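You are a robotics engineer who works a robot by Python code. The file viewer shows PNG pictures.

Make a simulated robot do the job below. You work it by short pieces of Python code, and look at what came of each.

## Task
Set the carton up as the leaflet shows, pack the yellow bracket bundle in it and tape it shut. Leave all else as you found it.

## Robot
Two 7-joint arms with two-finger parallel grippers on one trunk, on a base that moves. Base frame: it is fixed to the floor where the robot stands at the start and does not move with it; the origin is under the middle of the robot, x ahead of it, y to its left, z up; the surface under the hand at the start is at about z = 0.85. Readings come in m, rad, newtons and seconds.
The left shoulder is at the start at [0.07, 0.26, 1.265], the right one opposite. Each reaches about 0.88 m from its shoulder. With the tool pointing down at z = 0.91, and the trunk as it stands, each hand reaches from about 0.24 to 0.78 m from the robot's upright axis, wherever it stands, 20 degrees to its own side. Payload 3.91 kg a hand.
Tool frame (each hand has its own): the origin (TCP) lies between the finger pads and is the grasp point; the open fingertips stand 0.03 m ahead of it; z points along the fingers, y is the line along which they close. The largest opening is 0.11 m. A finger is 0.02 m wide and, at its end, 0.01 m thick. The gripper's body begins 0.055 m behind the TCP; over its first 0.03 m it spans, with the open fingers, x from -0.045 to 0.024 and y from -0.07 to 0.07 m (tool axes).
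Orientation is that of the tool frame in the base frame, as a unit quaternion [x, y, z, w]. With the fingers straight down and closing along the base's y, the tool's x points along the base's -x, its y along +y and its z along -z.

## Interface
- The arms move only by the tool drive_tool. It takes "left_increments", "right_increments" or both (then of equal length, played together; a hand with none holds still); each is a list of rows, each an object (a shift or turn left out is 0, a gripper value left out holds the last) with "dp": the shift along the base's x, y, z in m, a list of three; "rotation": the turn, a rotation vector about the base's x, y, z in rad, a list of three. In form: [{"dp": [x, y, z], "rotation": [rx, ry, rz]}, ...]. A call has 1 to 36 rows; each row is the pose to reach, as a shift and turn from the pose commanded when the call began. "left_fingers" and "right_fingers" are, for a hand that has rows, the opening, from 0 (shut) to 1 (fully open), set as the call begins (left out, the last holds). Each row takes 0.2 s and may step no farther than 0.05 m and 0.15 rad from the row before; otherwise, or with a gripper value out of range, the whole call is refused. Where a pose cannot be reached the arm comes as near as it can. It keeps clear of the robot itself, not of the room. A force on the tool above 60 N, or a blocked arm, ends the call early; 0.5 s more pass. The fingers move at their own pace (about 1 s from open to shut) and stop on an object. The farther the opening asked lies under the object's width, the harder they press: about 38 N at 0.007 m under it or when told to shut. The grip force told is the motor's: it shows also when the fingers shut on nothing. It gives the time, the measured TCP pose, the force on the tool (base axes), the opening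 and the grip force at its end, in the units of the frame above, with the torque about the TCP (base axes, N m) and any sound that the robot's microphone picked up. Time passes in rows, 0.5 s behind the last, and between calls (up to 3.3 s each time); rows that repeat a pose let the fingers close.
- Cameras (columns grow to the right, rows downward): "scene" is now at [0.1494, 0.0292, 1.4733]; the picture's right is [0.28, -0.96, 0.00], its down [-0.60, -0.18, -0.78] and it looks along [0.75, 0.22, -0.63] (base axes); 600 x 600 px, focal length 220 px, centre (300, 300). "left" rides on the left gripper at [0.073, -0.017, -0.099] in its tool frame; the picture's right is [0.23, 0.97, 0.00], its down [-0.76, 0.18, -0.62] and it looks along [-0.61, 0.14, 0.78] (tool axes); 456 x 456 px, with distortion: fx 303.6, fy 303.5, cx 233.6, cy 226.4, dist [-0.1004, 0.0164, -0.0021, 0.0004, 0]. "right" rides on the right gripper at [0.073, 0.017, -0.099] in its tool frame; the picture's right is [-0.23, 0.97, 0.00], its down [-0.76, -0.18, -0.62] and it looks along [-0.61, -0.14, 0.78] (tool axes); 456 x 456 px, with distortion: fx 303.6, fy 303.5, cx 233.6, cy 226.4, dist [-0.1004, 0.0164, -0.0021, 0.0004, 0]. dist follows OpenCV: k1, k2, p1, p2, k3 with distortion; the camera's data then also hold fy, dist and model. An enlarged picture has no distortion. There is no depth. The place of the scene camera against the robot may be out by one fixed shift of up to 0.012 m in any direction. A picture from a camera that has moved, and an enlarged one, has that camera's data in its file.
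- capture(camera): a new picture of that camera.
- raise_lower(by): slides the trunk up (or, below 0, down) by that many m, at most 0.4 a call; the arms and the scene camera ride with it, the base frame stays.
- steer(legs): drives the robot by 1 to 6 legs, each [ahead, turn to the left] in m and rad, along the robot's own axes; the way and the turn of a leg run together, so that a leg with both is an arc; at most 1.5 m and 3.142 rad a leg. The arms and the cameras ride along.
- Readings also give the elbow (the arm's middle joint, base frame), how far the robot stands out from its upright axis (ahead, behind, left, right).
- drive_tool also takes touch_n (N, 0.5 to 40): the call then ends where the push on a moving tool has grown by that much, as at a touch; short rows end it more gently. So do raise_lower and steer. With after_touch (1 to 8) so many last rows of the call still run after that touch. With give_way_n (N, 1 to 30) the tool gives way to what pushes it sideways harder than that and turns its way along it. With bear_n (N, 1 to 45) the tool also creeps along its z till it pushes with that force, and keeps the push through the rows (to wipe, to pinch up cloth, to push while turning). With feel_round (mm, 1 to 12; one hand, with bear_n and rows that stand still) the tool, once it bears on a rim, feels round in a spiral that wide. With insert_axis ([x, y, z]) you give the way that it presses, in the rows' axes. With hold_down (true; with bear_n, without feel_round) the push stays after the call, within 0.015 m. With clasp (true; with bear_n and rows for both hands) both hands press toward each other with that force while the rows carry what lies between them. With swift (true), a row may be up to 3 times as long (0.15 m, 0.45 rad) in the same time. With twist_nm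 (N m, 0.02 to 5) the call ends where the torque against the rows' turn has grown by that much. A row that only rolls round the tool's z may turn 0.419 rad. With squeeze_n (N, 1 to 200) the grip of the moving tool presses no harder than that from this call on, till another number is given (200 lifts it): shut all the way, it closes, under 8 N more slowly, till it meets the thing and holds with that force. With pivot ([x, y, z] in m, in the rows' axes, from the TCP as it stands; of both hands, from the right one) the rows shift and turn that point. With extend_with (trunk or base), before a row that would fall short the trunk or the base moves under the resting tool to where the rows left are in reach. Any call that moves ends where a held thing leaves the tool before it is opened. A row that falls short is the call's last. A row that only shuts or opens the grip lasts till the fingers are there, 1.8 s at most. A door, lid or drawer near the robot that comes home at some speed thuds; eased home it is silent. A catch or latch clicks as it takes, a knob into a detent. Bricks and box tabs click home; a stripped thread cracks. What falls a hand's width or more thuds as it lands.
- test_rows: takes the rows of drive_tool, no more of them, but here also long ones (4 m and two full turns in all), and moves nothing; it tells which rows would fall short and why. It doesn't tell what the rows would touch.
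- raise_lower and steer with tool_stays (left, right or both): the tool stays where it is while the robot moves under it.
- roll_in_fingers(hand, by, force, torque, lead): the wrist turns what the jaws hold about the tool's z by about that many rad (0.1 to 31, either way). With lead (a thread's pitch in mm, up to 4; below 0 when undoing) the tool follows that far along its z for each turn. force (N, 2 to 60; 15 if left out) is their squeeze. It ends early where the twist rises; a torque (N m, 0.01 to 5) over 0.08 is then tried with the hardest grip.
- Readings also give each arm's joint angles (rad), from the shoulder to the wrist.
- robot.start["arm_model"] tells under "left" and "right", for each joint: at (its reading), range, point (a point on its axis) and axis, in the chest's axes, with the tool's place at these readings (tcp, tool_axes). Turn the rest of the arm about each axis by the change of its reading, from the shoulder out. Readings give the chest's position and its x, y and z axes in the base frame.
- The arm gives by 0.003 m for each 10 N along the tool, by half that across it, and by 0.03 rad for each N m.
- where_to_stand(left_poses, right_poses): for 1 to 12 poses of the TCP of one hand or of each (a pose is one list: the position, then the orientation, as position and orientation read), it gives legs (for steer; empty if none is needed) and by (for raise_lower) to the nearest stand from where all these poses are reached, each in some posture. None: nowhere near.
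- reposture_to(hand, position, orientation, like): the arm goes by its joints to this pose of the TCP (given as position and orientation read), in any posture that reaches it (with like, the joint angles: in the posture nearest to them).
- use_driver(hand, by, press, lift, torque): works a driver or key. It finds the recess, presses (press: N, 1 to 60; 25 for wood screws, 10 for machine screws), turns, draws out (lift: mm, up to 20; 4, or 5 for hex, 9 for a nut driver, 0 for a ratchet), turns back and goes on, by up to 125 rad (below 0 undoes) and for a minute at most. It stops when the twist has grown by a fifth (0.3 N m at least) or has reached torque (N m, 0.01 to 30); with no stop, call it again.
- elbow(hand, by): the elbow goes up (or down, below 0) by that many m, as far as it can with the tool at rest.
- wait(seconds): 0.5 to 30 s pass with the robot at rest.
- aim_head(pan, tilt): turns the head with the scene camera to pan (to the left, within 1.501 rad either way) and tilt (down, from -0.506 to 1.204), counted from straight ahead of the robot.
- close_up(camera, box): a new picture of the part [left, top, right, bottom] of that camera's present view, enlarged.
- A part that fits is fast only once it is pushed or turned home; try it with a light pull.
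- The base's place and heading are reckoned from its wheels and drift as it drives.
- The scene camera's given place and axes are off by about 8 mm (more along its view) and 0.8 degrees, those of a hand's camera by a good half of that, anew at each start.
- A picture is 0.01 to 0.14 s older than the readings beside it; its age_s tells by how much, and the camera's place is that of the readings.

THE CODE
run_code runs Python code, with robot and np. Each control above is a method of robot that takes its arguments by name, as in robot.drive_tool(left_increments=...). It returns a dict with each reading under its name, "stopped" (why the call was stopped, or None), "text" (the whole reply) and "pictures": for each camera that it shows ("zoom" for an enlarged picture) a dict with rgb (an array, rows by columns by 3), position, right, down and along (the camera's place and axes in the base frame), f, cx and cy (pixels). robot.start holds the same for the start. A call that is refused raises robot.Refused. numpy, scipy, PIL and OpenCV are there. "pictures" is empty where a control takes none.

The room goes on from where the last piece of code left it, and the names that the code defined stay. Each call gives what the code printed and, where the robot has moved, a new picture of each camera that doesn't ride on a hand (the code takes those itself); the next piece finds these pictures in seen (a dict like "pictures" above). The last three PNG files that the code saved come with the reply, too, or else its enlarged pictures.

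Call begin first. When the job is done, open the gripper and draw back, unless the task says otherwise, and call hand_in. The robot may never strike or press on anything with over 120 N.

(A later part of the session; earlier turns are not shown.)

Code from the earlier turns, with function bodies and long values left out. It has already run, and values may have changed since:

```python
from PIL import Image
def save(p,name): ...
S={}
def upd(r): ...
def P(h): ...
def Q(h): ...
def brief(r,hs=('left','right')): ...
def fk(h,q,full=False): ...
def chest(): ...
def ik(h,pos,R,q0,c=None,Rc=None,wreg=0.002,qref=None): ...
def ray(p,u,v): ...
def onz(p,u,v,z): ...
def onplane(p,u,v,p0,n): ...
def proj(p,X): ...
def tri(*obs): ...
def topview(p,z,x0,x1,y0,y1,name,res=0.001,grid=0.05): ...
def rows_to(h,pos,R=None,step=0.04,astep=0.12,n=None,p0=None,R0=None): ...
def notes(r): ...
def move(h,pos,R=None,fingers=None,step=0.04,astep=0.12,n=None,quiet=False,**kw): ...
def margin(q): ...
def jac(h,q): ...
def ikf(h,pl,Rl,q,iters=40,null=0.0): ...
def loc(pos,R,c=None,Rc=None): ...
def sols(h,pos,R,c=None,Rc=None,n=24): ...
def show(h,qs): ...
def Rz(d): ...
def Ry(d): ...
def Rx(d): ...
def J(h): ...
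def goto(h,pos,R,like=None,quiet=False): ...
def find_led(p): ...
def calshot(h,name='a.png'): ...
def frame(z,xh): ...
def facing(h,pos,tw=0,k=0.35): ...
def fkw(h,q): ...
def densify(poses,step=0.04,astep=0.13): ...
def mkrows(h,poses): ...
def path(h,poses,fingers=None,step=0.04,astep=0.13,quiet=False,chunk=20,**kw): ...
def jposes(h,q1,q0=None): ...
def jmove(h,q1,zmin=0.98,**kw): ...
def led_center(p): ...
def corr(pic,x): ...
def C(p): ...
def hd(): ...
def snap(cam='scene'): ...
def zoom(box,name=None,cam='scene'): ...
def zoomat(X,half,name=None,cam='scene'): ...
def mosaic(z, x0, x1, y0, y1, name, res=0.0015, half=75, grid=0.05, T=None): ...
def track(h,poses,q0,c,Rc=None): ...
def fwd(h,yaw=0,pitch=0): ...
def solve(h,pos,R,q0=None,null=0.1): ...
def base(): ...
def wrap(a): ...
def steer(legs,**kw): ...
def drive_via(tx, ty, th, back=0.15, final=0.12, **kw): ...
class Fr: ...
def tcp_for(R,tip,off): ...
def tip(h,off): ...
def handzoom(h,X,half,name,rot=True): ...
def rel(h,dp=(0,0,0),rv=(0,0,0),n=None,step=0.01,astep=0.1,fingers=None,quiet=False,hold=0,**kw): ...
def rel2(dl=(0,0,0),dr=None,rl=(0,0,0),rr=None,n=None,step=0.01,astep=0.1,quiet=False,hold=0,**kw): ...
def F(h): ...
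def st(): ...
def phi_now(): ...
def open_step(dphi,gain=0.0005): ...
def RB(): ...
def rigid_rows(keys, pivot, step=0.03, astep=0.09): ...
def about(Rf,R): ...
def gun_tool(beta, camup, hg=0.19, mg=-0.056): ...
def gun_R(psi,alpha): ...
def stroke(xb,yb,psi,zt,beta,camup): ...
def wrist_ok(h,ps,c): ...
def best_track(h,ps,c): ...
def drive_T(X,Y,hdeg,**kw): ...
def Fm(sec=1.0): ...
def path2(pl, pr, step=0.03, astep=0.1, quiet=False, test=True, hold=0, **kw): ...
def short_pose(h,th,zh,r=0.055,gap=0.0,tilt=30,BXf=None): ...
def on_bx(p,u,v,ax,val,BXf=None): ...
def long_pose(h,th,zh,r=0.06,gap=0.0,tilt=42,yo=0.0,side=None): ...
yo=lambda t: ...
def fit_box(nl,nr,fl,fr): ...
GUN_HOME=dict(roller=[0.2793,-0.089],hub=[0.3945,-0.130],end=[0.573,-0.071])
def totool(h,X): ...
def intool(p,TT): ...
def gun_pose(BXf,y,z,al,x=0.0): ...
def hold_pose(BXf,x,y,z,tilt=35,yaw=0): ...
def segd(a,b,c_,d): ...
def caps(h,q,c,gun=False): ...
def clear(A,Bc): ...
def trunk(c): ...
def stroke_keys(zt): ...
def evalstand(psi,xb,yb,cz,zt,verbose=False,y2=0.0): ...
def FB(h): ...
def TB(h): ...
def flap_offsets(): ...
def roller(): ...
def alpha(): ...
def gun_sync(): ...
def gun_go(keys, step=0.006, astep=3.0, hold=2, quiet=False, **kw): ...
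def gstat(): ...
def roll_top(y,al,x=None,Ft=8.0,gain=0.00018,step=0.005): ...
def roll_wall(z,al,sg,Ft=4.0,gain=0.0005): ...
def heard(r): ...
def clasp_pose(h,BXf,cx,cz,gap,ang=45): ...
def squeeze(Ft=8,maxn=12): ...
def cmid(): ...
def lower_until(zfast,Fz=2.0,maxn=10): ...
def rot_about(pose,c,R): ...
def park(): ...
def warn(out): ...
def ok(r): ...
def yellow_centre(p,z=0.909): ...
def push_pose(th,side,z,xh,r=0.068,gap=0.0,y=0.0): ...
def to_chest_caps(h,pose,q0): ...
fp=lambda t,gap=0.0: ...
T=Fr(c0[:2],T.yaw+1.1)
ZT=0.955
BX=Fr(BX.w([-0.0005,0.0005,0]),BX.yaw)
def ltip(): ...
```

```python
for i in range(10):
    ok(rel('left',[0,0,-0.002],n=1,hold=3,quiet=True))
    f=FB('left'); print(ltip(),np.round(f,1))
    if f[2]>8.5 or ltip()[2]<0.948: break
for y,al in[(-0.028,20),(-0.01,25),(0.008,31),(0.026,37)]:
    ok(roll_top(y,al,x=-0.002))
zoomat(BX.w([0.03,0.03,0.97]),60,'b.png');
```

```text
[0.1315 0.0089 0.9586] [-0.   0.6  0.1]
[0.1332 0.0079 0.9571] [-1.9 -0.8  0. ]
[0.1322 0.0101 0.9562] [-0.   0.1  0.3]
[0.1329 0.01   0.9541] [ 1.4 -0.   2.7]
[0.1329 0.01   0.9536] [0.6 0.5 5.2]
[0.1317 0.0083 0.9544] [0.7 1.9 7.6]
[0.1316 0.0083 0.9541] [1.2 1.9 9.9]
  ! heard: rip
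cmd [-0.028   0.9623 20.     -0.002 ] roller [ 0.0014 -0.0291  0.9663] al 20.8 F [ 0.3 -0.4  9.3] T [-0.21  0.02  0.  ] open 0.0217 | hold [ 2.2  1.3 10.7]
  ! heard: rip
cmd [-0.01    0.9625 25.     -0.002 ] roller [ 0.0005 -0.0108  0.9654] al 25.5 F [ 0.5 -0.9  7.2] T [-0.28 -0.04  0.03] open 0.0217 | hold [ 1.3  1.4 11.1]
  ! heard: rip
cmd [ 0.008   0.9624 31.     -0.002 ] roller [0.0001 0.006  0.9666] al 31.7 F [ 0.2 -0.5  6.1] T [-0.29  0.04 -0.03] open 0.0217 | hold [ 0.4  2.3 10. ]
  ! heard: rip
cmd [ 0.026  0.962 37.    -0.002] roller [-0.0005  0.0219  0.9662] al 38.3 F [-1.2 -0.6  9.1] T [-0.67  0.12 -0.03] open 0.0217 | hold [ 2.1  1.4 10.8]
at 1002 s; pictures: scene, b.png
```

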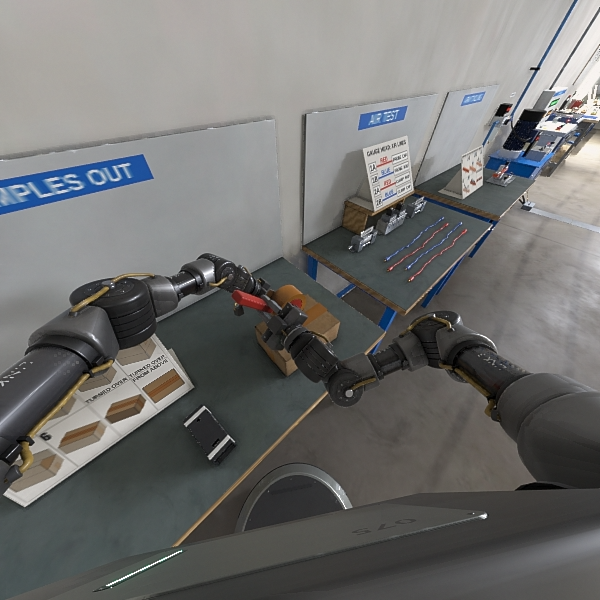

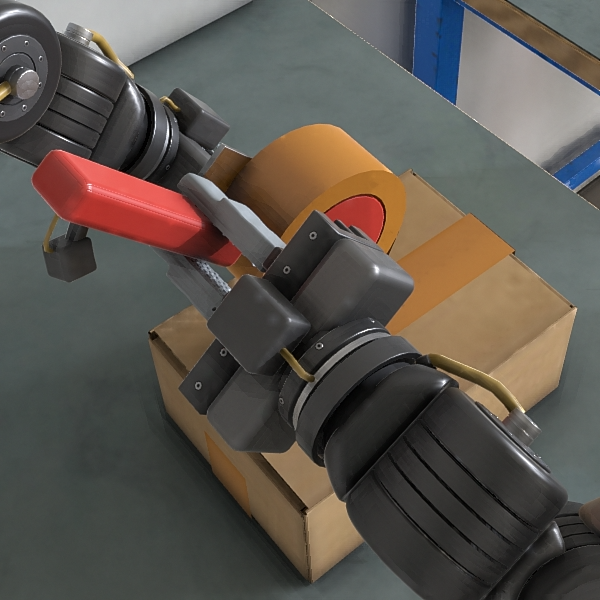

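```python
for y,al in[(0.044,42),(0.062,47),(0.080,52),(0.096,56),(0.108,59)]:
    ok(roll_top(y,al,x=-0.0015,Ft=7.5))
print(J('right'),S['right_elbow'])
zoomat(BX.w([0.0,0.08,0.97]),70,'b.png');
```

```text
! heard: rip
cmd [ 0.044   0.9623 42.     -0.0015] roller [-0.0005  0.0415  0.9661] al 42.7 F [-0.5 -0.5  6.3] T [-0.39  0.08  0.  ] open 0.0217 | hold [ 0.9  2.5 11. ]
cmd [ 0.062   0.9621 47.     -0.0015] roller [0.0017 0.061  0.9654] al 47.9 F [0.3 0.2 7.2] T [-0.49  0.04 -0.03] open 0.0217 | hold [ 0.8  1.6 10.3]
  ! heard: rip
cmd [ 0.08    0.962  52.     -0.0015] roller [-0.0003  0.0784  0.9667] al 52.9 F [0.5 0.2 7. ] T [-0.47  0.07  0.05] open 0.0217 | hold [ 1.8  1.8 10.3]
  ! heard: rip
cmd [ 0.096   0.962  56.     -0.0015] roller [0.0009 0.0937 0.9672] al 57.0 F [-0.4  0.3  6.3] T [-0.58  0.05 -0.05] open 0.0217 | hold [ 1.3  1.1 11.1]
  ! heard: rip
cmd [ 0.108   0.9617 59.     -0.0015] roller [0.0008 0.1061 0.9676] al 60.0 F [ 0.5 -1.3  4.9] T [-0.48  0.02  0.  ] open 0.0217 | hold [ 1.6  2.3 10.2]
[ 0.593  0.042 -1.759  1.745  1.189 -0.541 -0.85 ] [0.2744, -0.5043, 1.0726]
at 1010 s; pictures: scene, b.png
```

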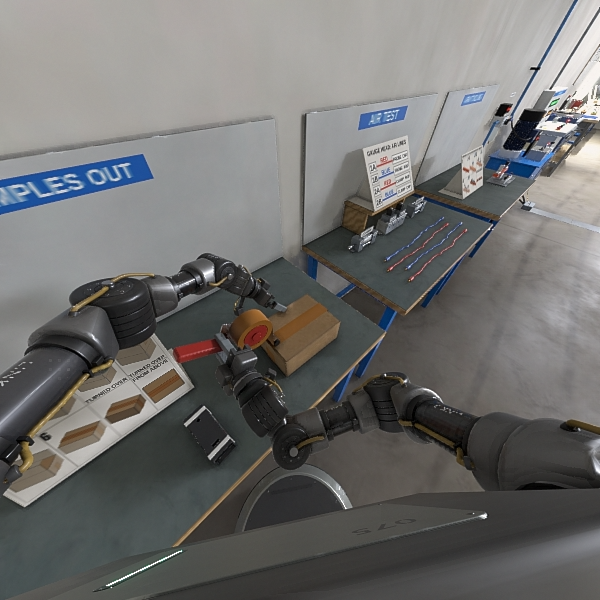

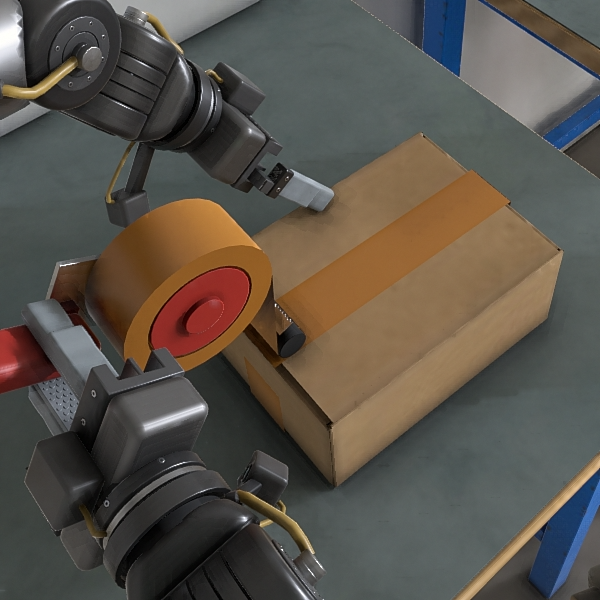

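```python
ok(gun_go([(0.1165,0.9615,60)],step=0.004,hold=3))
for th,al in[(25,60.5),(50,61),(70,61.5),(90,62)]:
    c,s=np.cos(np.radians(th)),np.sin(np.radians(th))
    ok(gun_go([(0.1165+0.014*s,(ZT-0.005)+0.0120*c,al)],step=0.003,hold=3))
for z in (0.942,0.933,0.924):
    ok(roll_wall(z,62,1))
print(J('right'),S['right_elbow'],BX.l(P('right')))
zoomat(BX.w([-0.02,0.2,0.95]),80,'b.png');
```

```text
cmd [ 0.1165  0.9615 60.     -0.0015] roller [0.0003 0.1153 0.9671] al 61.1 F [-0.5 -0.3  6.2] T [-0.74 -0.01 -0.02] open 0.0217 | hold [ 1.4  1.8 10.4]
cmd [ 0.1224  0.9609 60.5    -0.0015] roller [0.0009 0.1213 0.9667] al 61.5 F [-0.6  1.2  6.7] T [-0.55 -0.03  0.02] open 0.0217 | hold [ 1.9  0.9 10.5]
cmd [ 0.1272  0.9577 61.     -0.0015] roller [0.0006 0.1283 0.9606] al 61.3 F [-0.2  3.4  6.2] T [-0.16  0.03 -0.01] open 0.0217 | hold [1.6 0.7 9.7]
cmd [ 0.1297  0.9541 61.5    -0.0015] roller [0.0012 0.1325 0.9591] al 62.1 F [-0.4  4.4  7.7] T [-0.27  0.04  0.  ] open 0.0217 | hold [ 1.   0.3 10.2]
  ! heard: rip
cmd [ 0.1305  0.95   62.     -0.0015] roller [-0.0004  0.1365  0.9473] al 60.8 F [0.6 2.7 0.7] T [0.68 0.03 0.02] open 0.0217 | hold [-0.4  1.1 10.3]
cmd [ 0.1298  0.942  62.     -0.0015] roller [-0.0001  0.1357  0.9386] al 60.6 F [0.8 3.3 0.3] T [0.74 0.03 0.03] open 0.0217 | hold [ 0.4  0.7 11. ]
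  ! heard: rip
cmd [ 0.1295  0.933  62.     -0.0015] roller [-0.001  0.136  0.929] al 60.7 F [0.  3.3 0.2] T [0.71 0.08 0.03] open 0.0217 | hold [ 1.   0.  11.1]
cmd [ 0.1291  0.924  62.     -0.0015] roller [0.001  0.1352 0.9219] al 60.8 F [0.4 3.1 0.8] T [0.74 0.03 0.01] open 0.0217 | hold [ 0.9  0.3 11.3]
[ 0.511 -0.019 -1.778  1.562  1.159 -0.433 -0.775] [0.27, -0.4723, 1.0607] [-0.0094  0.287   1.0425]
at 1019 s; pictures: scene, b.png
```

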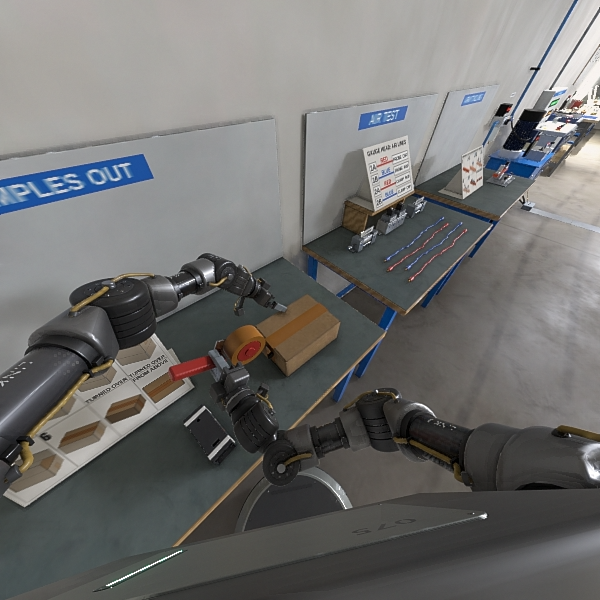

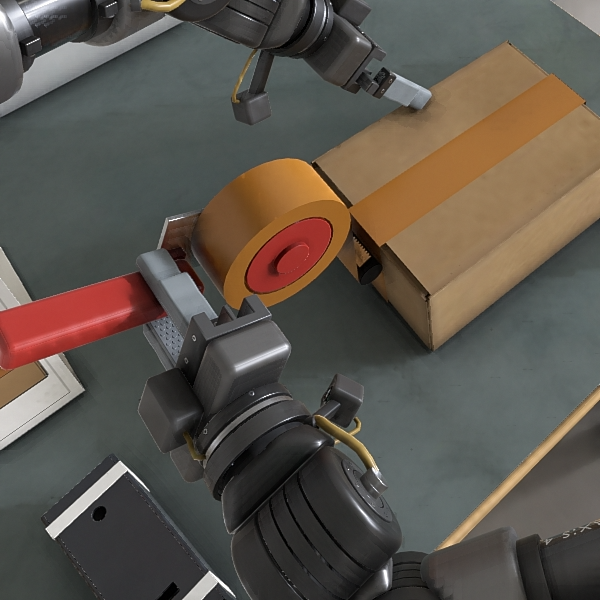

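```python
for z,al in ((0.915,61),(0.906,60),(0.898,59),(0.892,58)):
    ok(roll_wall(z,al,1))
print(J('right'),S['right_elbow'],BX.l(P('right')))
zoomat(BX.w([-0.02,0.16,0.92]),55,'b.png');
```

```text
! heard: rip
cmd [ 0.1287  0.915  61.     -0.0015] roller [-0.      0.1344  0.9126] al 59.5 F [-0.1  5.1 -0.2] T [ 0.87  0.03 -0.01] open 0.0217 | hold [0.9 0.8 9.6]
  ! heard: snap, rip
cmd [ 0.1292  0.906  60.     -0.0015] roller [0.0021 0.1342 0.9032] al 58.7 F [-0.6  4.1  0.4] T [0.79 0.01 0.03] open 0.0217 | hold [ 0.8  0.5 10.9]
cmd [ 0.1293  0.898  59.     -0.0015] roller [-0.0001  0.1345  0.8945] al 57.8 F [-0.6  3.1  0. ] T [ 0.68  0.06 -0.03] open 0.0217 | hold [ 0.7  1.1 11.7]
  ! heard: rip
cmd [ 0.1288  0.892  58.     -0.0015] roller [0.0007 0.1337 0.891 ] al 56.8 F [ 0.3  3.9 -0.1] T [0.84 0.07 0.01] open 0.0217 | hold [ 0.5  1.7 10.6]
[ 0.499 -0.002 -1.778  1.503  1.129 -0.393 -0.641] [0.2605, -0.4728, 1.0559] [-0.0095  0.2767  1.0219]
at 1024 s; pictures: scene, b.png
```

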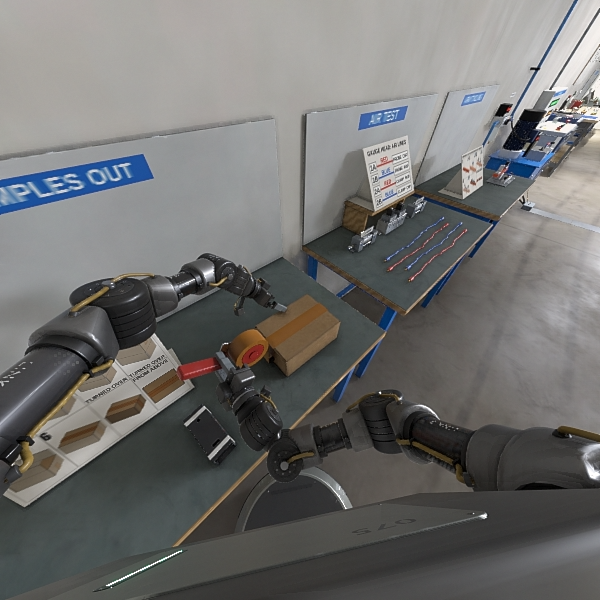

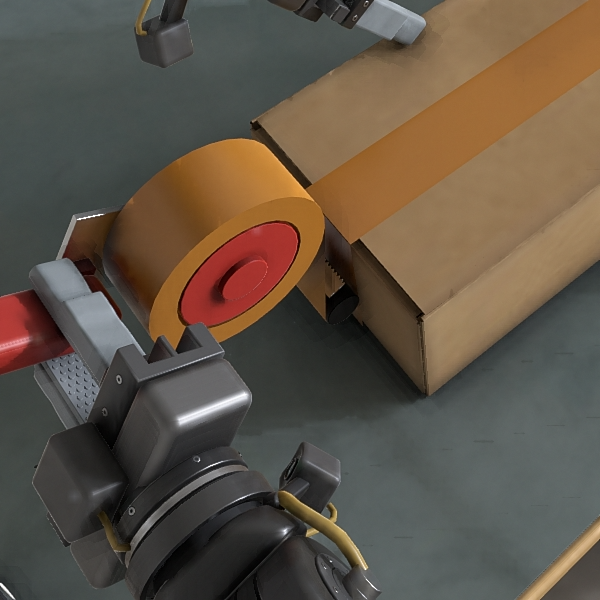

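```python
pz=zoomat(BX.w([-0.02,0.125,0.91]),22,'b.png')
for z in (0.955,0.93,0.91,0.89,0.87): print(z,proj(pz,BX.w([-0.024,0.122,z])))
pl=snap('left'); Image.fromarray(np.asarray(pl['rgb']).astype(np.uint8)).resize((800,800)).save('h.png')
```

```text
0.955 [[312.0508 224.1578]]
0.93 [[320.0423 276.78  ]]
0.91 [[326.1419 316.944 ]]
0.89 [[331.9973 355.5007]]
0.87 [[337.6231 392.5448]]
at 1024 s; pictures: b.png, h.png
```

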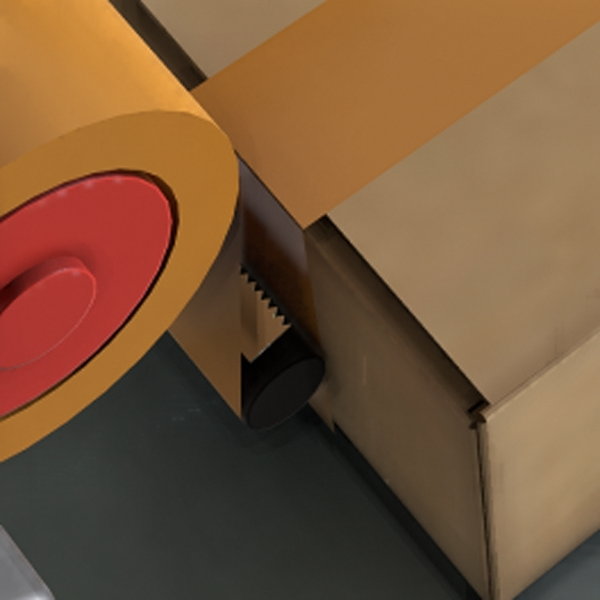

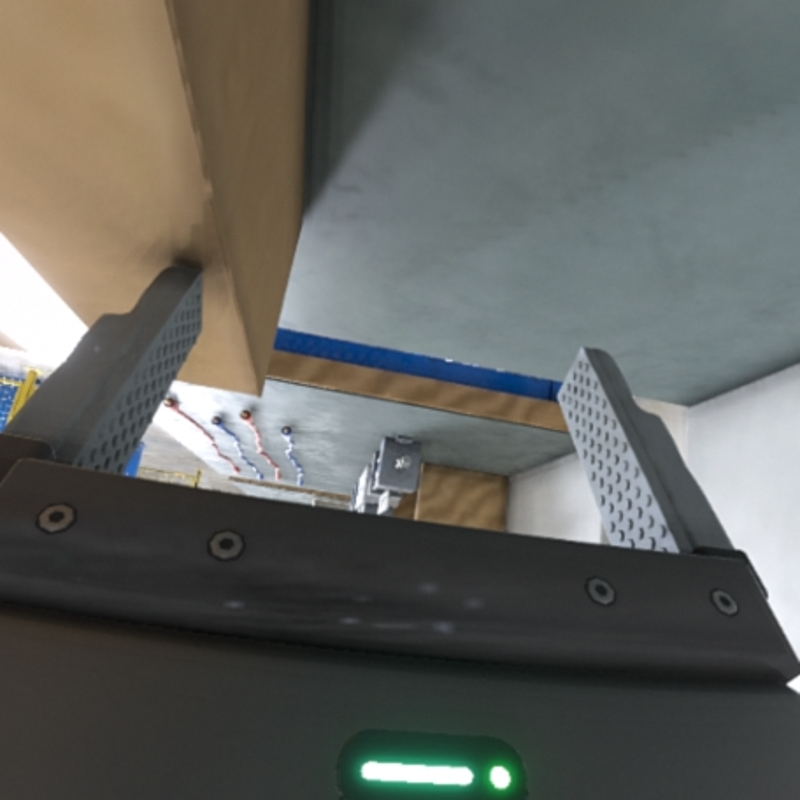

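```python
for al in (54,50,47,44,41,38,35):
    r=ok(roll_wall(0.891,al,1))
    if any('snap' in l for l in heard(r)): break
pz=zoomat(BX.w([-0.02,0.125,0.91]),22,'b.png')
```

```text
cmd [ 0.1288  0.891  54.     -0.0015] roller [-0.0003  0.1358  0.8878] al 52.6 F [0.3 4.4 1.1] T [0.88 0.02 0.01] open 0.0217 | hold [ 1.6  0.6 11.2]
cmd [ 0.129   0.891  50.     -0.0015] roller [-0.0007  0.1355  0.8885] al 48.8 F [ 0.1  3.2 -0.5] T [0.75 0.06 0.  ] open 0.0217 | hold [ 0.6  1.5 11.8]
cmd [ 0.1286  0.891  47.     -0.0015] roller [0.0004 0.1335 0.8905] al 45.6 F [0.4 4.  0.3] T [ 0.87  0.03 -0.01] open 0.0217 | hold [ 1.8  2.2 10.8]
cmd [ 0.1286  0.891  44.     -0.0015] roller [0.0002 0.1343 0.8907] al 42.8 F [ 0.3  3.9 -0.7] T [ 0.91  0.08 -0.02] open 0.0217 | hold [ 0.7  0.9 11. ]
  ! heard: snap
cmd [ 0.1285  0.891  41.     -0.0015] roller [0.0004 0.1371 0.891 ] al 39.5 F [-0.8  6.4  1.2] T [ 0.88  0.1  -0.16] open 0.0217 | hold [ 1.1  0.3 10.4]
at 1029 s; pictures: scene, b.png
```

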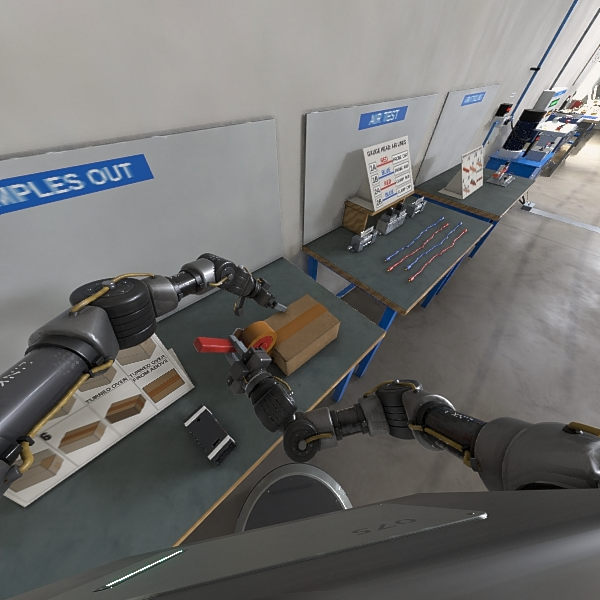

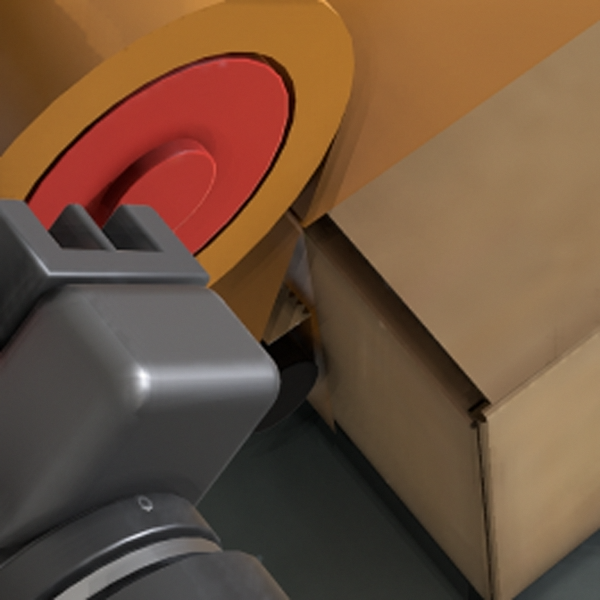

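```python
ok(gun_go([(0.145,0.891,41)],step=0.004,hold=3))
ok(gun_go([(0.175,0.90,41)],step=0.006,hold=3))
pz=zoomat(BX.w([-0.02,0.14,0.91]),35,'b.png')
```

```text
cmd [ 0.145   0.891  41.     -0.0015] roller [0.0025 0.1459 0.893 ] al 41.1 F [-0.4 -0.1  0.3] T [ 0.28  0.06 -0.03] open 0.0217 | hold [ 1.   0.9 11.1]
cmd [ 0.175   0.9    41.     -0.0015] roller [0.0018 0.1749 0.9012] al 41.1 F [0.9 0.6 0.1] T [0.28 0.05 0.  ] open 0.0217 | hold [ 1.2  1.2 10.2]
at 1033 s; pictures: scene, b.png
```

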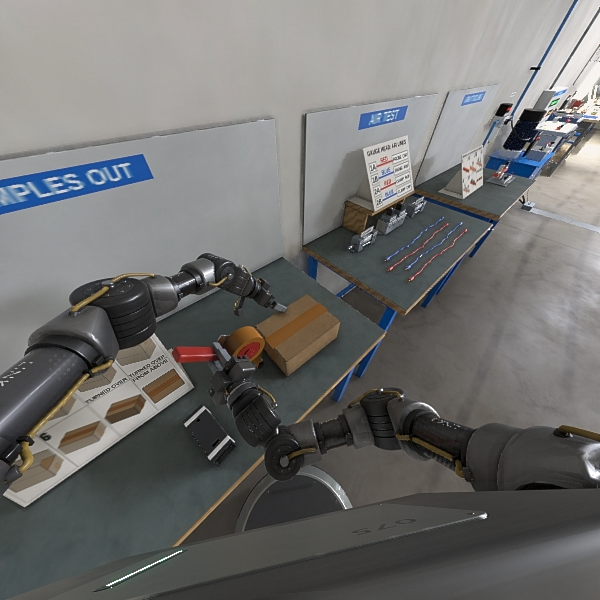

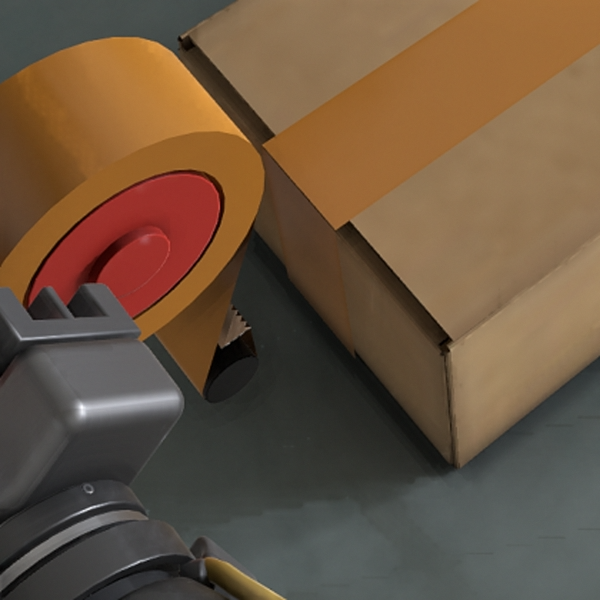

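```python
ok(path('left',[hold_pose(BX,0.135,0.012,ZT+0.02),hold_pose(BX,0.16,0.03,ZT+0.05)],step=0.01,quiet=True))
wr=[gun_pose(BX,0.175,1.0,40),gun_pose(BX,0.1,1.04,30),gun_pose(BX,0.0,1.06,15,-0.03),gun_pose(BX,-0.12,1.08,0,-0.15)]
print(robot.test_rows(right_increments=mkrows('right',densify([(P('right'),Q('right'))]+wr,0.1,0.3)))['text'])
ok(path('right',wr,step=0.02,astep=0.08))
pz=zoomat(BX.w([0,0.02,0.93]),50,'b.png')
pz2=zoomat(BX.w([0,0.122,0.905]),20,'b2.png')
```

```text
every row is in reach
t=1042.6 stopped=None
 right p=[ 0.4295 -0.7282  1.2699] q=[ 0.071  0.703 -0.071  0.704] F=[0.3, -1.1, -3.8] T=[0.11, 0.01, 0.02] open=0.0217 g=37.8
  j [ 1.025  1.332 -1.475  2.241  0.386 -0.276  1.189]
at 1043 s; pictures: scene, b.png, b2.png
```

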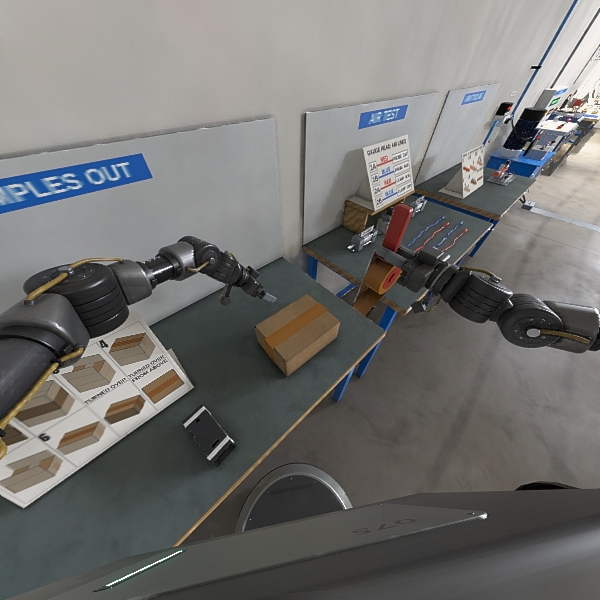

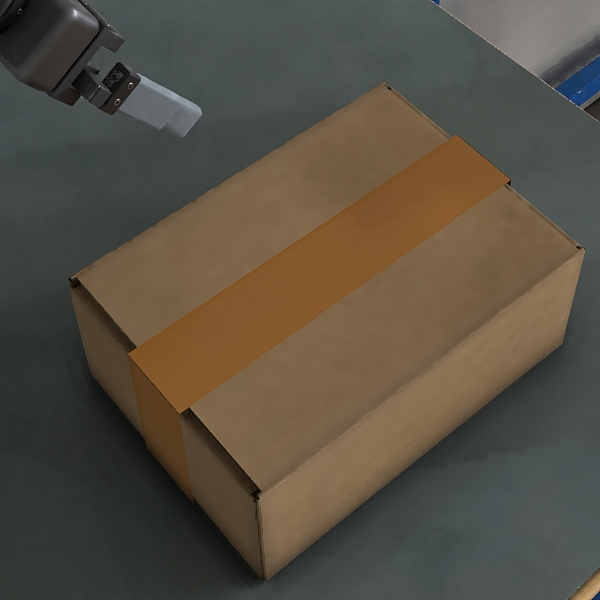

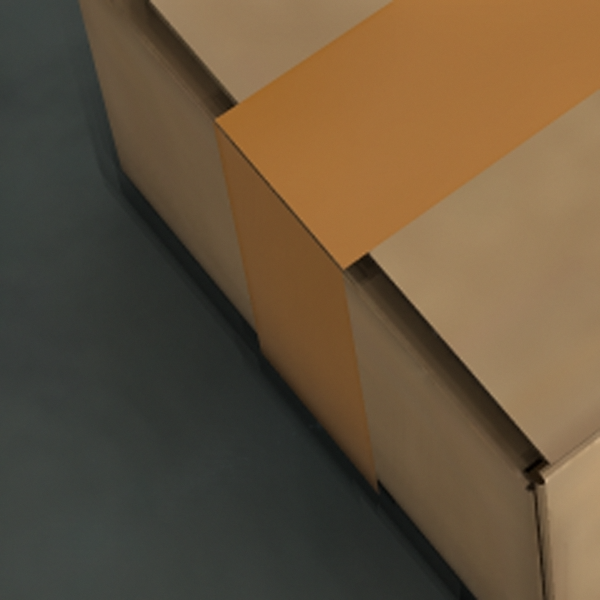

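```python
t=np.radians(30); RL=BX.R*frame([0,-np.sin(t),-np.cos(t)],[0,1,0])
wl=[(BX.w([0.1,0.15,1.06]),RL),(BX.w([0.0,0.19,1.02]),RL),(BX.w([0.0,0.19,0.965]),RL)]
print(robot.test_rows(left_increments=mkrows('left',densify([(P('left'),Q('left'))]+wl,0.1,0.3)))['text'])
ok(path('left',wl,step=0.02,astep=0.08))
print(T.l(np.array(S['left_elbow'])))
upd(robot.wait(seconds=0.5))
ph=handzoom('left',BX.w([0,0.122,0.905]),90,'h.png')
for z in (0.955,0.935,0.915,0.895,0.875,0.855): print(z,proj(ph,BX.w([0,0.122,z])))
```

```text
every row is in reach
t=1046.9 stopped=None
 left p=[ 0.6535 -0.4243  0.9668] q=[ 0.748  0.611 -0.2    0.162] F=[-0.3, -0.2, 0.0] T=[-0.02, 0.02, -0.02] open=0.1100 g=0.1
  j [ 1.187  0.506 -1.724  1.81  -0.74  -0.476  1.583]
[ 0.3168 -0.475   1.2585]
0.955 [[204.4308 399.1457]]
0.935 [[214.8708 328.6677]]
0.915 [[224.5506 263.3216]]
0.895 [[233.5503 202.5666]]
0.875 [[241.9391 145.9352]]
0.855 [[249.7773  93.0214]]
at 1047 s; pictures: scene, h.png
```

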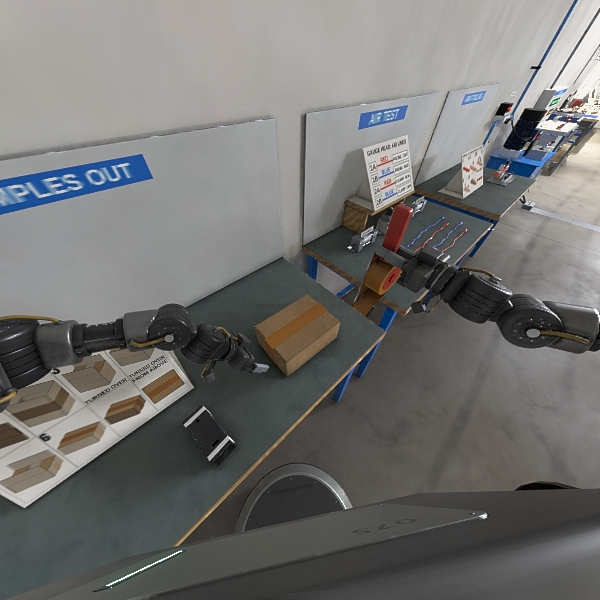

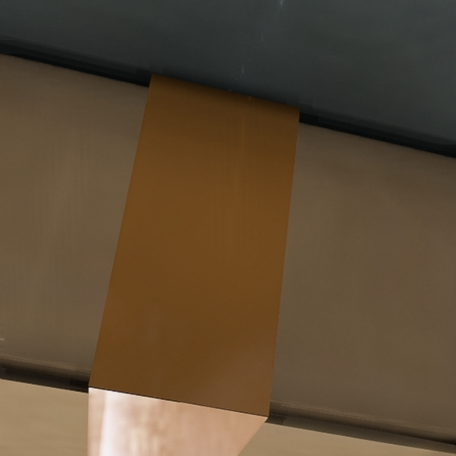

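```python
B=RB()
ok(path('left',[(BX.w([0.0,0.2,1.08]),RL),(B.w([0.48,0.17,1.23]),B.R*frame([0.2,-0.55,-0.8],[0,1,0]))],step=0.03,astep=0.1))
ok(path('right',[(B.w([0.48,-0.28,1.28]),B.R*frame([0.7,0.7,0],[0,0,-1]))],step=0.03,astep=0.1))
r=upd(robot.raise_lower(by=0.04)); warn(r)
r=upd(robot.aim_head(pan=-1.3,tilt=0.7)); save(snap(),'s.png')
print(S['stands out'])
```

```text
t=1050.3 stopped=None
 left p=[ 0.7063 -0.3445  1.2296] q=[ 0.887  0.343 -0.217  0.22 ] F=[0.0, -0.7, 0.2] T=[0.01, -0.01, 0.01] open=0.1100 g=0.0
  j [ 1.702  0.883 -1.536  2.196 -1.005  0.068  1.302]
t=1052.1 stopped=None
 right p=[ 0.3984 -0.6693  1.2804] q=[-0.01   0.708  0.011  0.706] F=[-0.2, 0.0, -3.6] T=[0.09, 0.07, -0.02] open=0.0217 g=37.8
  j [ 1.059  1.443 -1.517  2.34   0.309 -0.051  1.215]
[0.55, 0.284, 0.599, 0.702]
at 1055 s; pictures: scene, s.png
```

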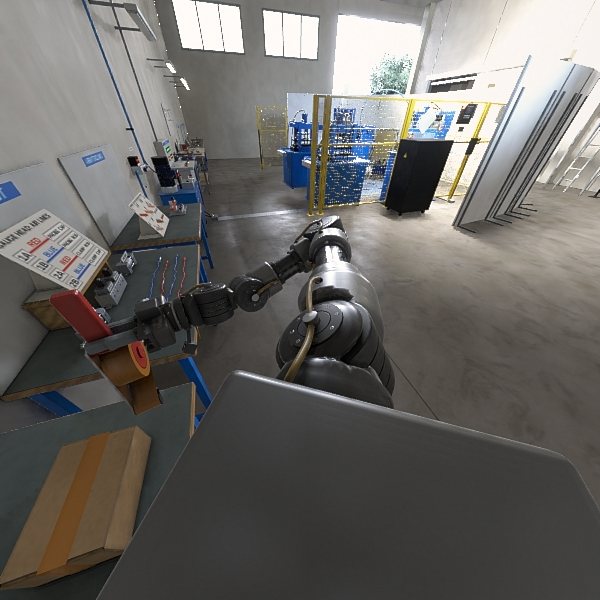

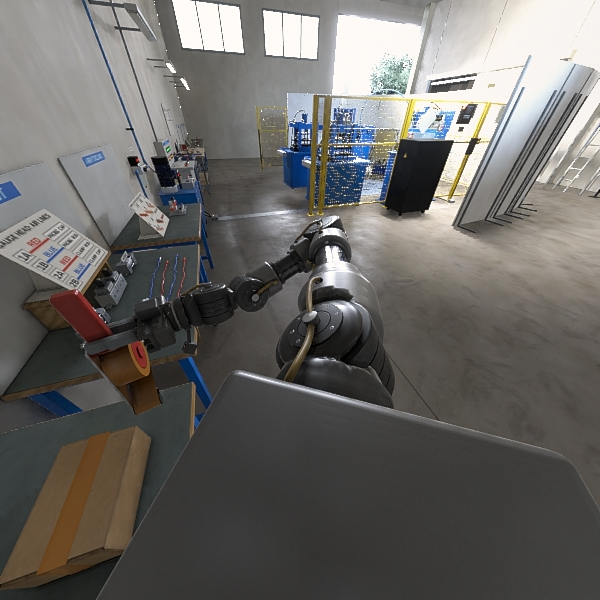

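```python
r=upd(robot.aim_head(pan=0,tilt=0.7))
r=steer([[-0.55,0],[0,np.radians(-57)],[1.45,0],[0,np.radians(125)]])
print(T.l(np.r_[base()[:2],0]),np.degrees(base()[2])-T.yaw)
pz=zoomat(BX.w([0,-0.1,0.91]),40,'b.png')
```

```text
base [-0.4395 -1.2099  0.402 ] 23.032903364259095 stopped None out [0.55, 0.284, 0.599, 0.702]
[-0.7174 -1.7855  0.    ] 33.22227904846329
at 1075 s; pictures: scene, b.png
```

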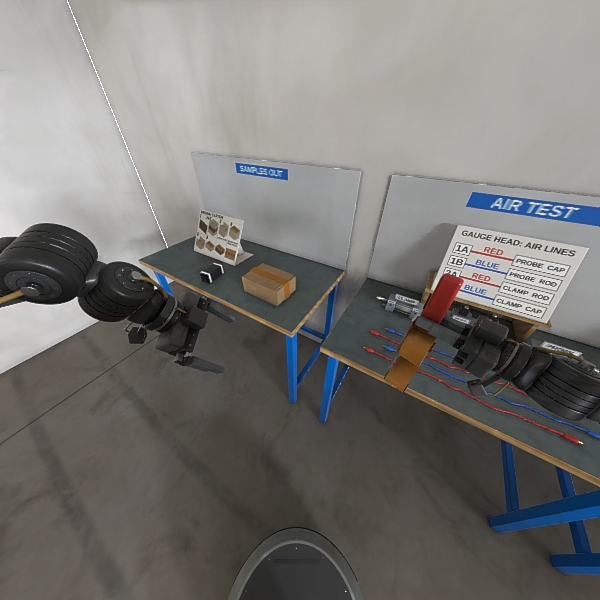

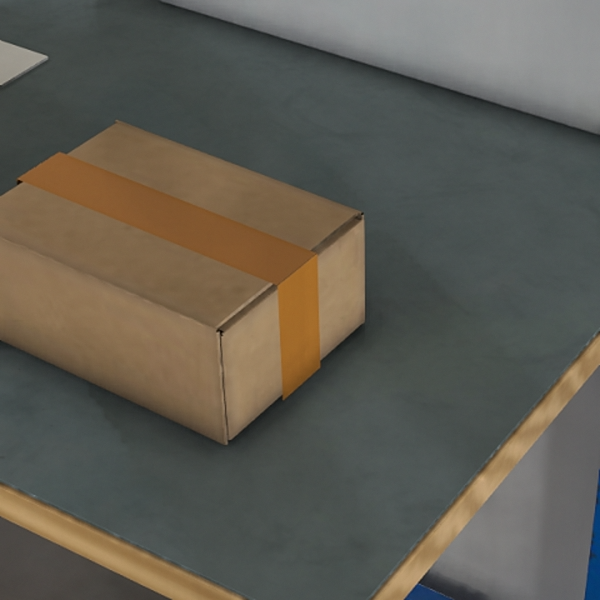

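```python
Za=zoom([120,240,170,290],'a.png'); Zb=zoom([265,305,315,355],'b.png')
```

```text
at 1075 s; pictures: a.png, b.png
```

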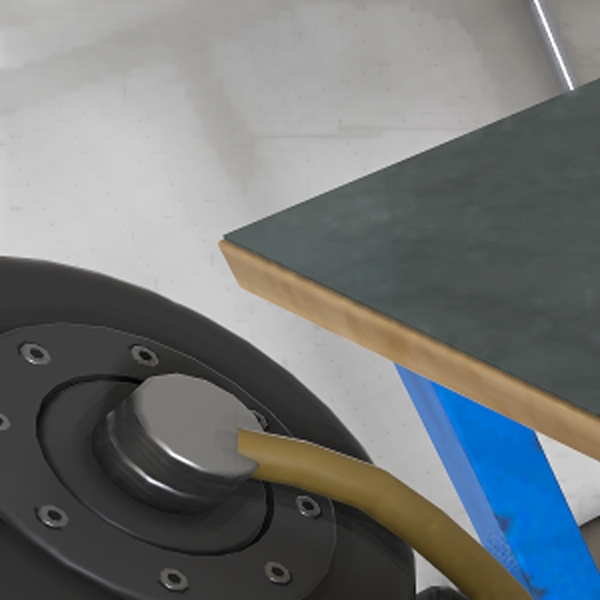

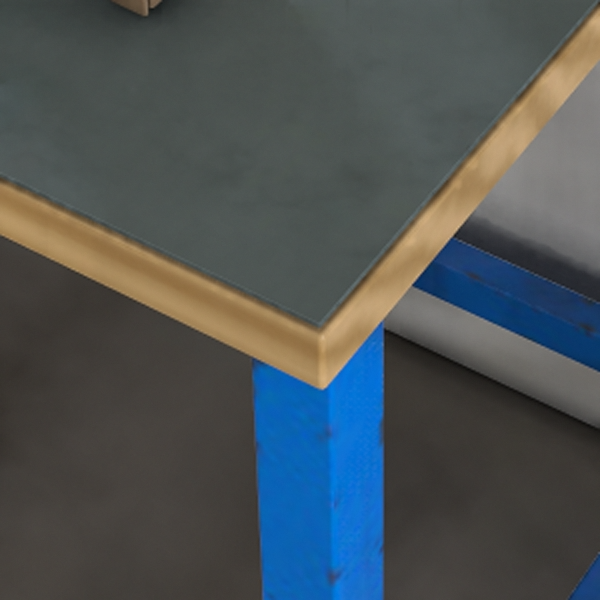

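```python
a=onz(Za,219,239,.851); b=onz(Zb,324,333,.851); print(T.l(a),T.l(b),np.linalg.norm(a-b))
yaw=np.degrees(np.arctan2(*(a-b)[[1,0]]))-90
yaw+=360*np.round((T.yaw-yaw)/360); print(yaw-T.yaw)
Tn=Fr(b[:2],yaw); T=Fr(Tn.w([0,1.29,0])[:2],yaw)
pos=T.l(np.r_[base()[:2],0]); hdg=(np.degrees(base()[2])-T.yaw+180)%360-180; print(pos,hdg)
tgt=np.array([-0.66,0.0]); d=tgt-pos[:2]; an=np.degrees(np.arctan2(d[1],d[0])); L=np.linalg.norm(d)
r=steer([[0,np.radians(an-hdg)],[L/2,0],[L/2,0],[0,np.radians(-an)]])
r=upd(robot.aim_head(pan=0,tilt=0.75))
print(T.l(np.r_[base()[:2],0]),np.degrees(base()[2])-T.yaw)
```

```text
[-0.0389 -0.0031  0.851 ] [-0.0047 -1.2908  0.851 ] 1.2881162112268414
1.521773676614945
[-0.7256 -1.7656  0.    ] 31.70050537184835
base [-0.1316  0.5607 -0.146 ] -8.365183808910018 stopped None out [0.55, 0.284, 0.599, 0.702]
[-0.688   0.0312  0.    ] 0.30241819867923425
at 1091 s; pictures: scene
```

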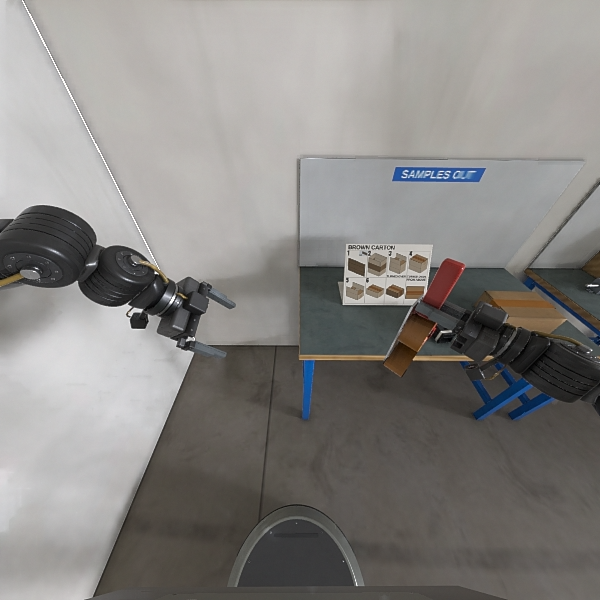

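```python
Za=zoom([280,260,390,370],'a.png')
print('wall foot',[T.l(onz(snap(),u,v,0)) for u,v in[(193,358),(100,585),(275,346)]])
```

```text
wall foot [array([0.5094, 0.9239, 0.    ]), array([-0.6672,  0.9127,  0.    ]), array([0.6416, 0.242 , 0.    ])]
at 1091 s; pictures: a.png
```

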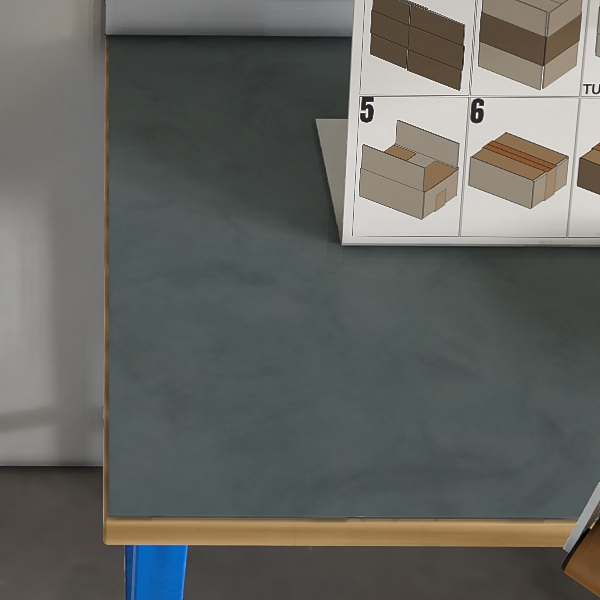

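```python
c0=onz(Za,103,520,.851); c1=onz(Za,104,38,.851); f0=onz(Za,570,523,.851)
print(T.l(c0),T.l(c1),T.l(f0))
y1=np.degrees(np.arctan2(*(T.l(c1)-T.l(c0))[[1,0]])); y2=np.degrees(np.arctan2(*(T.l(f0)-T.l(c0))[[1,0]]))+90; print(y1,y2)
T=Fr(c0[:2],T.yaw+(y1+y2)/2)
print(T.l(np.r_[base()[:2],0]),(np.degrees(base()[2])-T.yaw+180)%360-180)
B=RB()
RH_rel=Rz(10.2-15)*frame([0,0,-1],[-1,0,0])
way=[(B.w([0.5,-0.32,1.25]),B.R*frame([0.5,0.4,-0.75],[0,-0.7,-0.7])),(B.w([0.52,-0.36,1.2]),B.R*frame([0,0,-1],[-0.5,-0.85,0])),(B.w([0.55,-0.38,1.17]),B.R*RH_rel)]
ps=densify([(P('right'),Q('right'))]+way+[(B.w([0.603,-0.409,1.0]),B.R*RH_rel)],0.1,0.3)
print(robot.test_rows(right_increments=mkrows('right',ps))['text'])
```

```text
[-0.0139  0.0289  0.851 ] [0.629  0.0342 0.851 ] [-0.0118 -0.3233  0.851 ]
0.47395535375302383 0.3490026063512772
[-0.6741  0.0071  0.    ] -0.10906078137290365
every row is in reach
at 1091 s; pictures: scene
```

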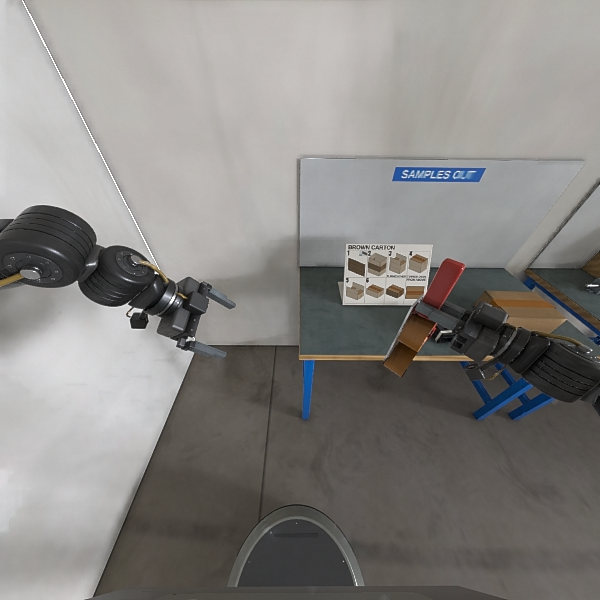

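```python
way[1]=(B.w([0.52,-0.35,1.22]),way[1][1]); way[2]=(B.w([0.55,-0.36,1.2]),way[2][1])
ok(path('right',way,step=0.03,astep=0.1))
print(S['stands out'],B.l(np.array(S['right_elbow'])),B.l(np.array(S['left_elbow'])))
r=steer([[0,np.radians(17.3)],[0.465,0],[0,np.radians(-2.3)]])
r=upd(robot.aim_head(pan=-0.45,tilt=0.85))
print(T.l(np.r_[base()[:2],0]),(np.degrees(base()[2])-T.yaw+180)%360-180, T.l(P('right')))
```

```text
t=1100.0 stopped=None
 right p=[0.3601 0.1252 1.1992] q=[ 0.115  0.993 -0.001 -0.001] F=[-0.6, -0.1, -5.5] T=[-0.01, -0.3, -0.02] open=0.0217 g=37.6
  j [ 1.922  0.719 -2.077  1.625 -1.293  0.246  2.531]
[0.607, 0.284, 0.599, 0.572] [ 0.3592 -0.4892  1.5184] [0.3307 0.5325 1.463 ]
base [0.3315 0.6393 0.134 ] 7.677634454753032 stopped None out [0.607, 0.284, 0.598, 0.573]
[-0.2271  0.1514  0.    ] 15.933757482290133 [ 0.4041 -0.0437  1.2   ]
at 1106 s; pictures: scene
```

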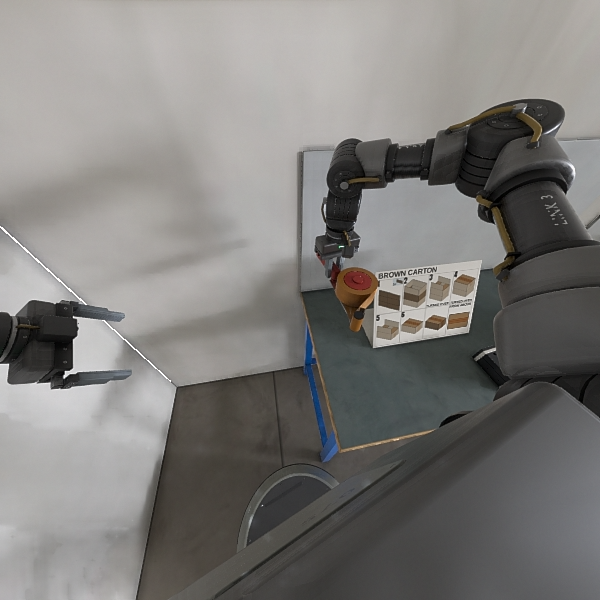

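```python
Za=zoom([315,385,415,485],'a.png'); Zb=zoom([290,270,390,370],'b.png')
```

```text
at 1106 s; pictures: a.png, b.png
```

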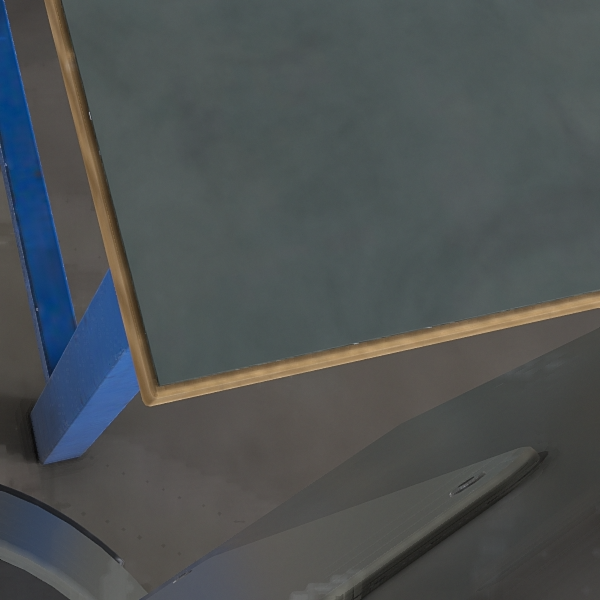

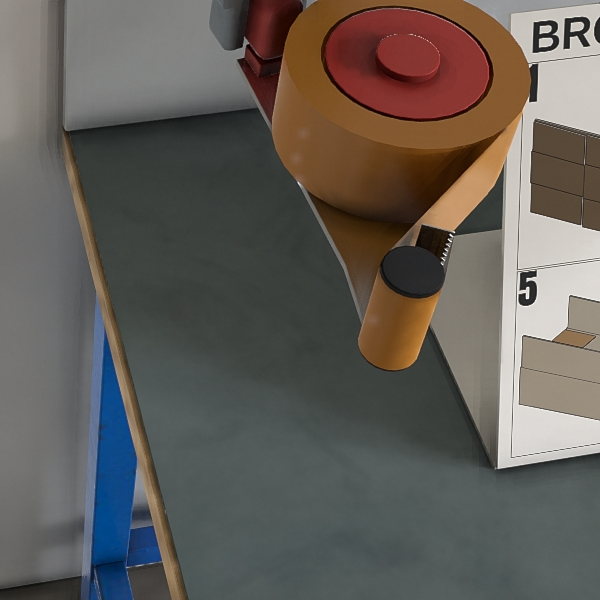

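```python
c0=onz(Za,151,391,.851); c1=onz(Zb,65,131,.851); f0=onz(Za,598,293,.851)
print(T.l(c0),T.l(c1),T.l(f0))
y1=np.degrees(np.arctan2(*(T.l(c1)-T.l(c0))[[1,0]])); y2=np.degrees(np.arctan2(*(T.l(f0)-T.l(c0))[[1,0]]))+90; print(y1,y2)
T=Fr(c0[:2],T.yaw+(0.75*y1+0.25*y2))
print('leaflet foot',T.l(onz(Zb,497,468,.851)),T.l(onz(Zb,512,13,1.12)))
TT=(P('right'),Q('right'))
print('roller in tool',onplane(intool(Zb,TT),412,269,np.array([0,0,-0.0155]),np.array([0,0,1.])),'hub',onplane(intool(Zb,TT),408,57,np.array([0,0,-0.019]),np.array([0,0,1.])))
GH=Fr(T.w([*GUN_HOME['roller'],0])[:2],T.yaw+10.2)
RH=GH.R*frame([0,0,-1],[-1,0,0]); ph_=GH.w([0.191,-0.031,0.890]); print(T.l(ph_))
print('hub',T.l(GH.w([0.107,-0.0605,0])),'end',T.l(GH.w([0.29,-0.032,0])))
for zz in (1.0,0.95,0.888):
    print(zz,robot.test_rows(right_increments=mkrows('right',densify([(P('right'),Q('right')),(np.r_[ph_[:2],1.18],RH),(np.r_[ph_[:2],zz],RH)],0.1,0.3)))['text'])
```

```text
[0.0041 0.0041 0.851 ] [0.6506 0.0055 0.851 ] [ 0.0052 -0.2315  0.851 ]
0.12486375076233813 0.28238772383171806
leaflet foot [ 0.2992 -0.225   0.851 ] [ 0.4425 -0.2198  1.12  ]
roller in tool [ 0.1902  0.0336 -0.0155] hub [ 0.0883 -0.0249 -0.019 ]
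[ 0.4728 -0.0857  0.89  ]
hub [ 0.3953 -0.1296  0.    ] end [ 0.5704 -0.0691  0.    ]
1.0 every row is in reach
0.95 every row is in reach
0.888 every row is in reach
at 1106 s; pictures: scene
```

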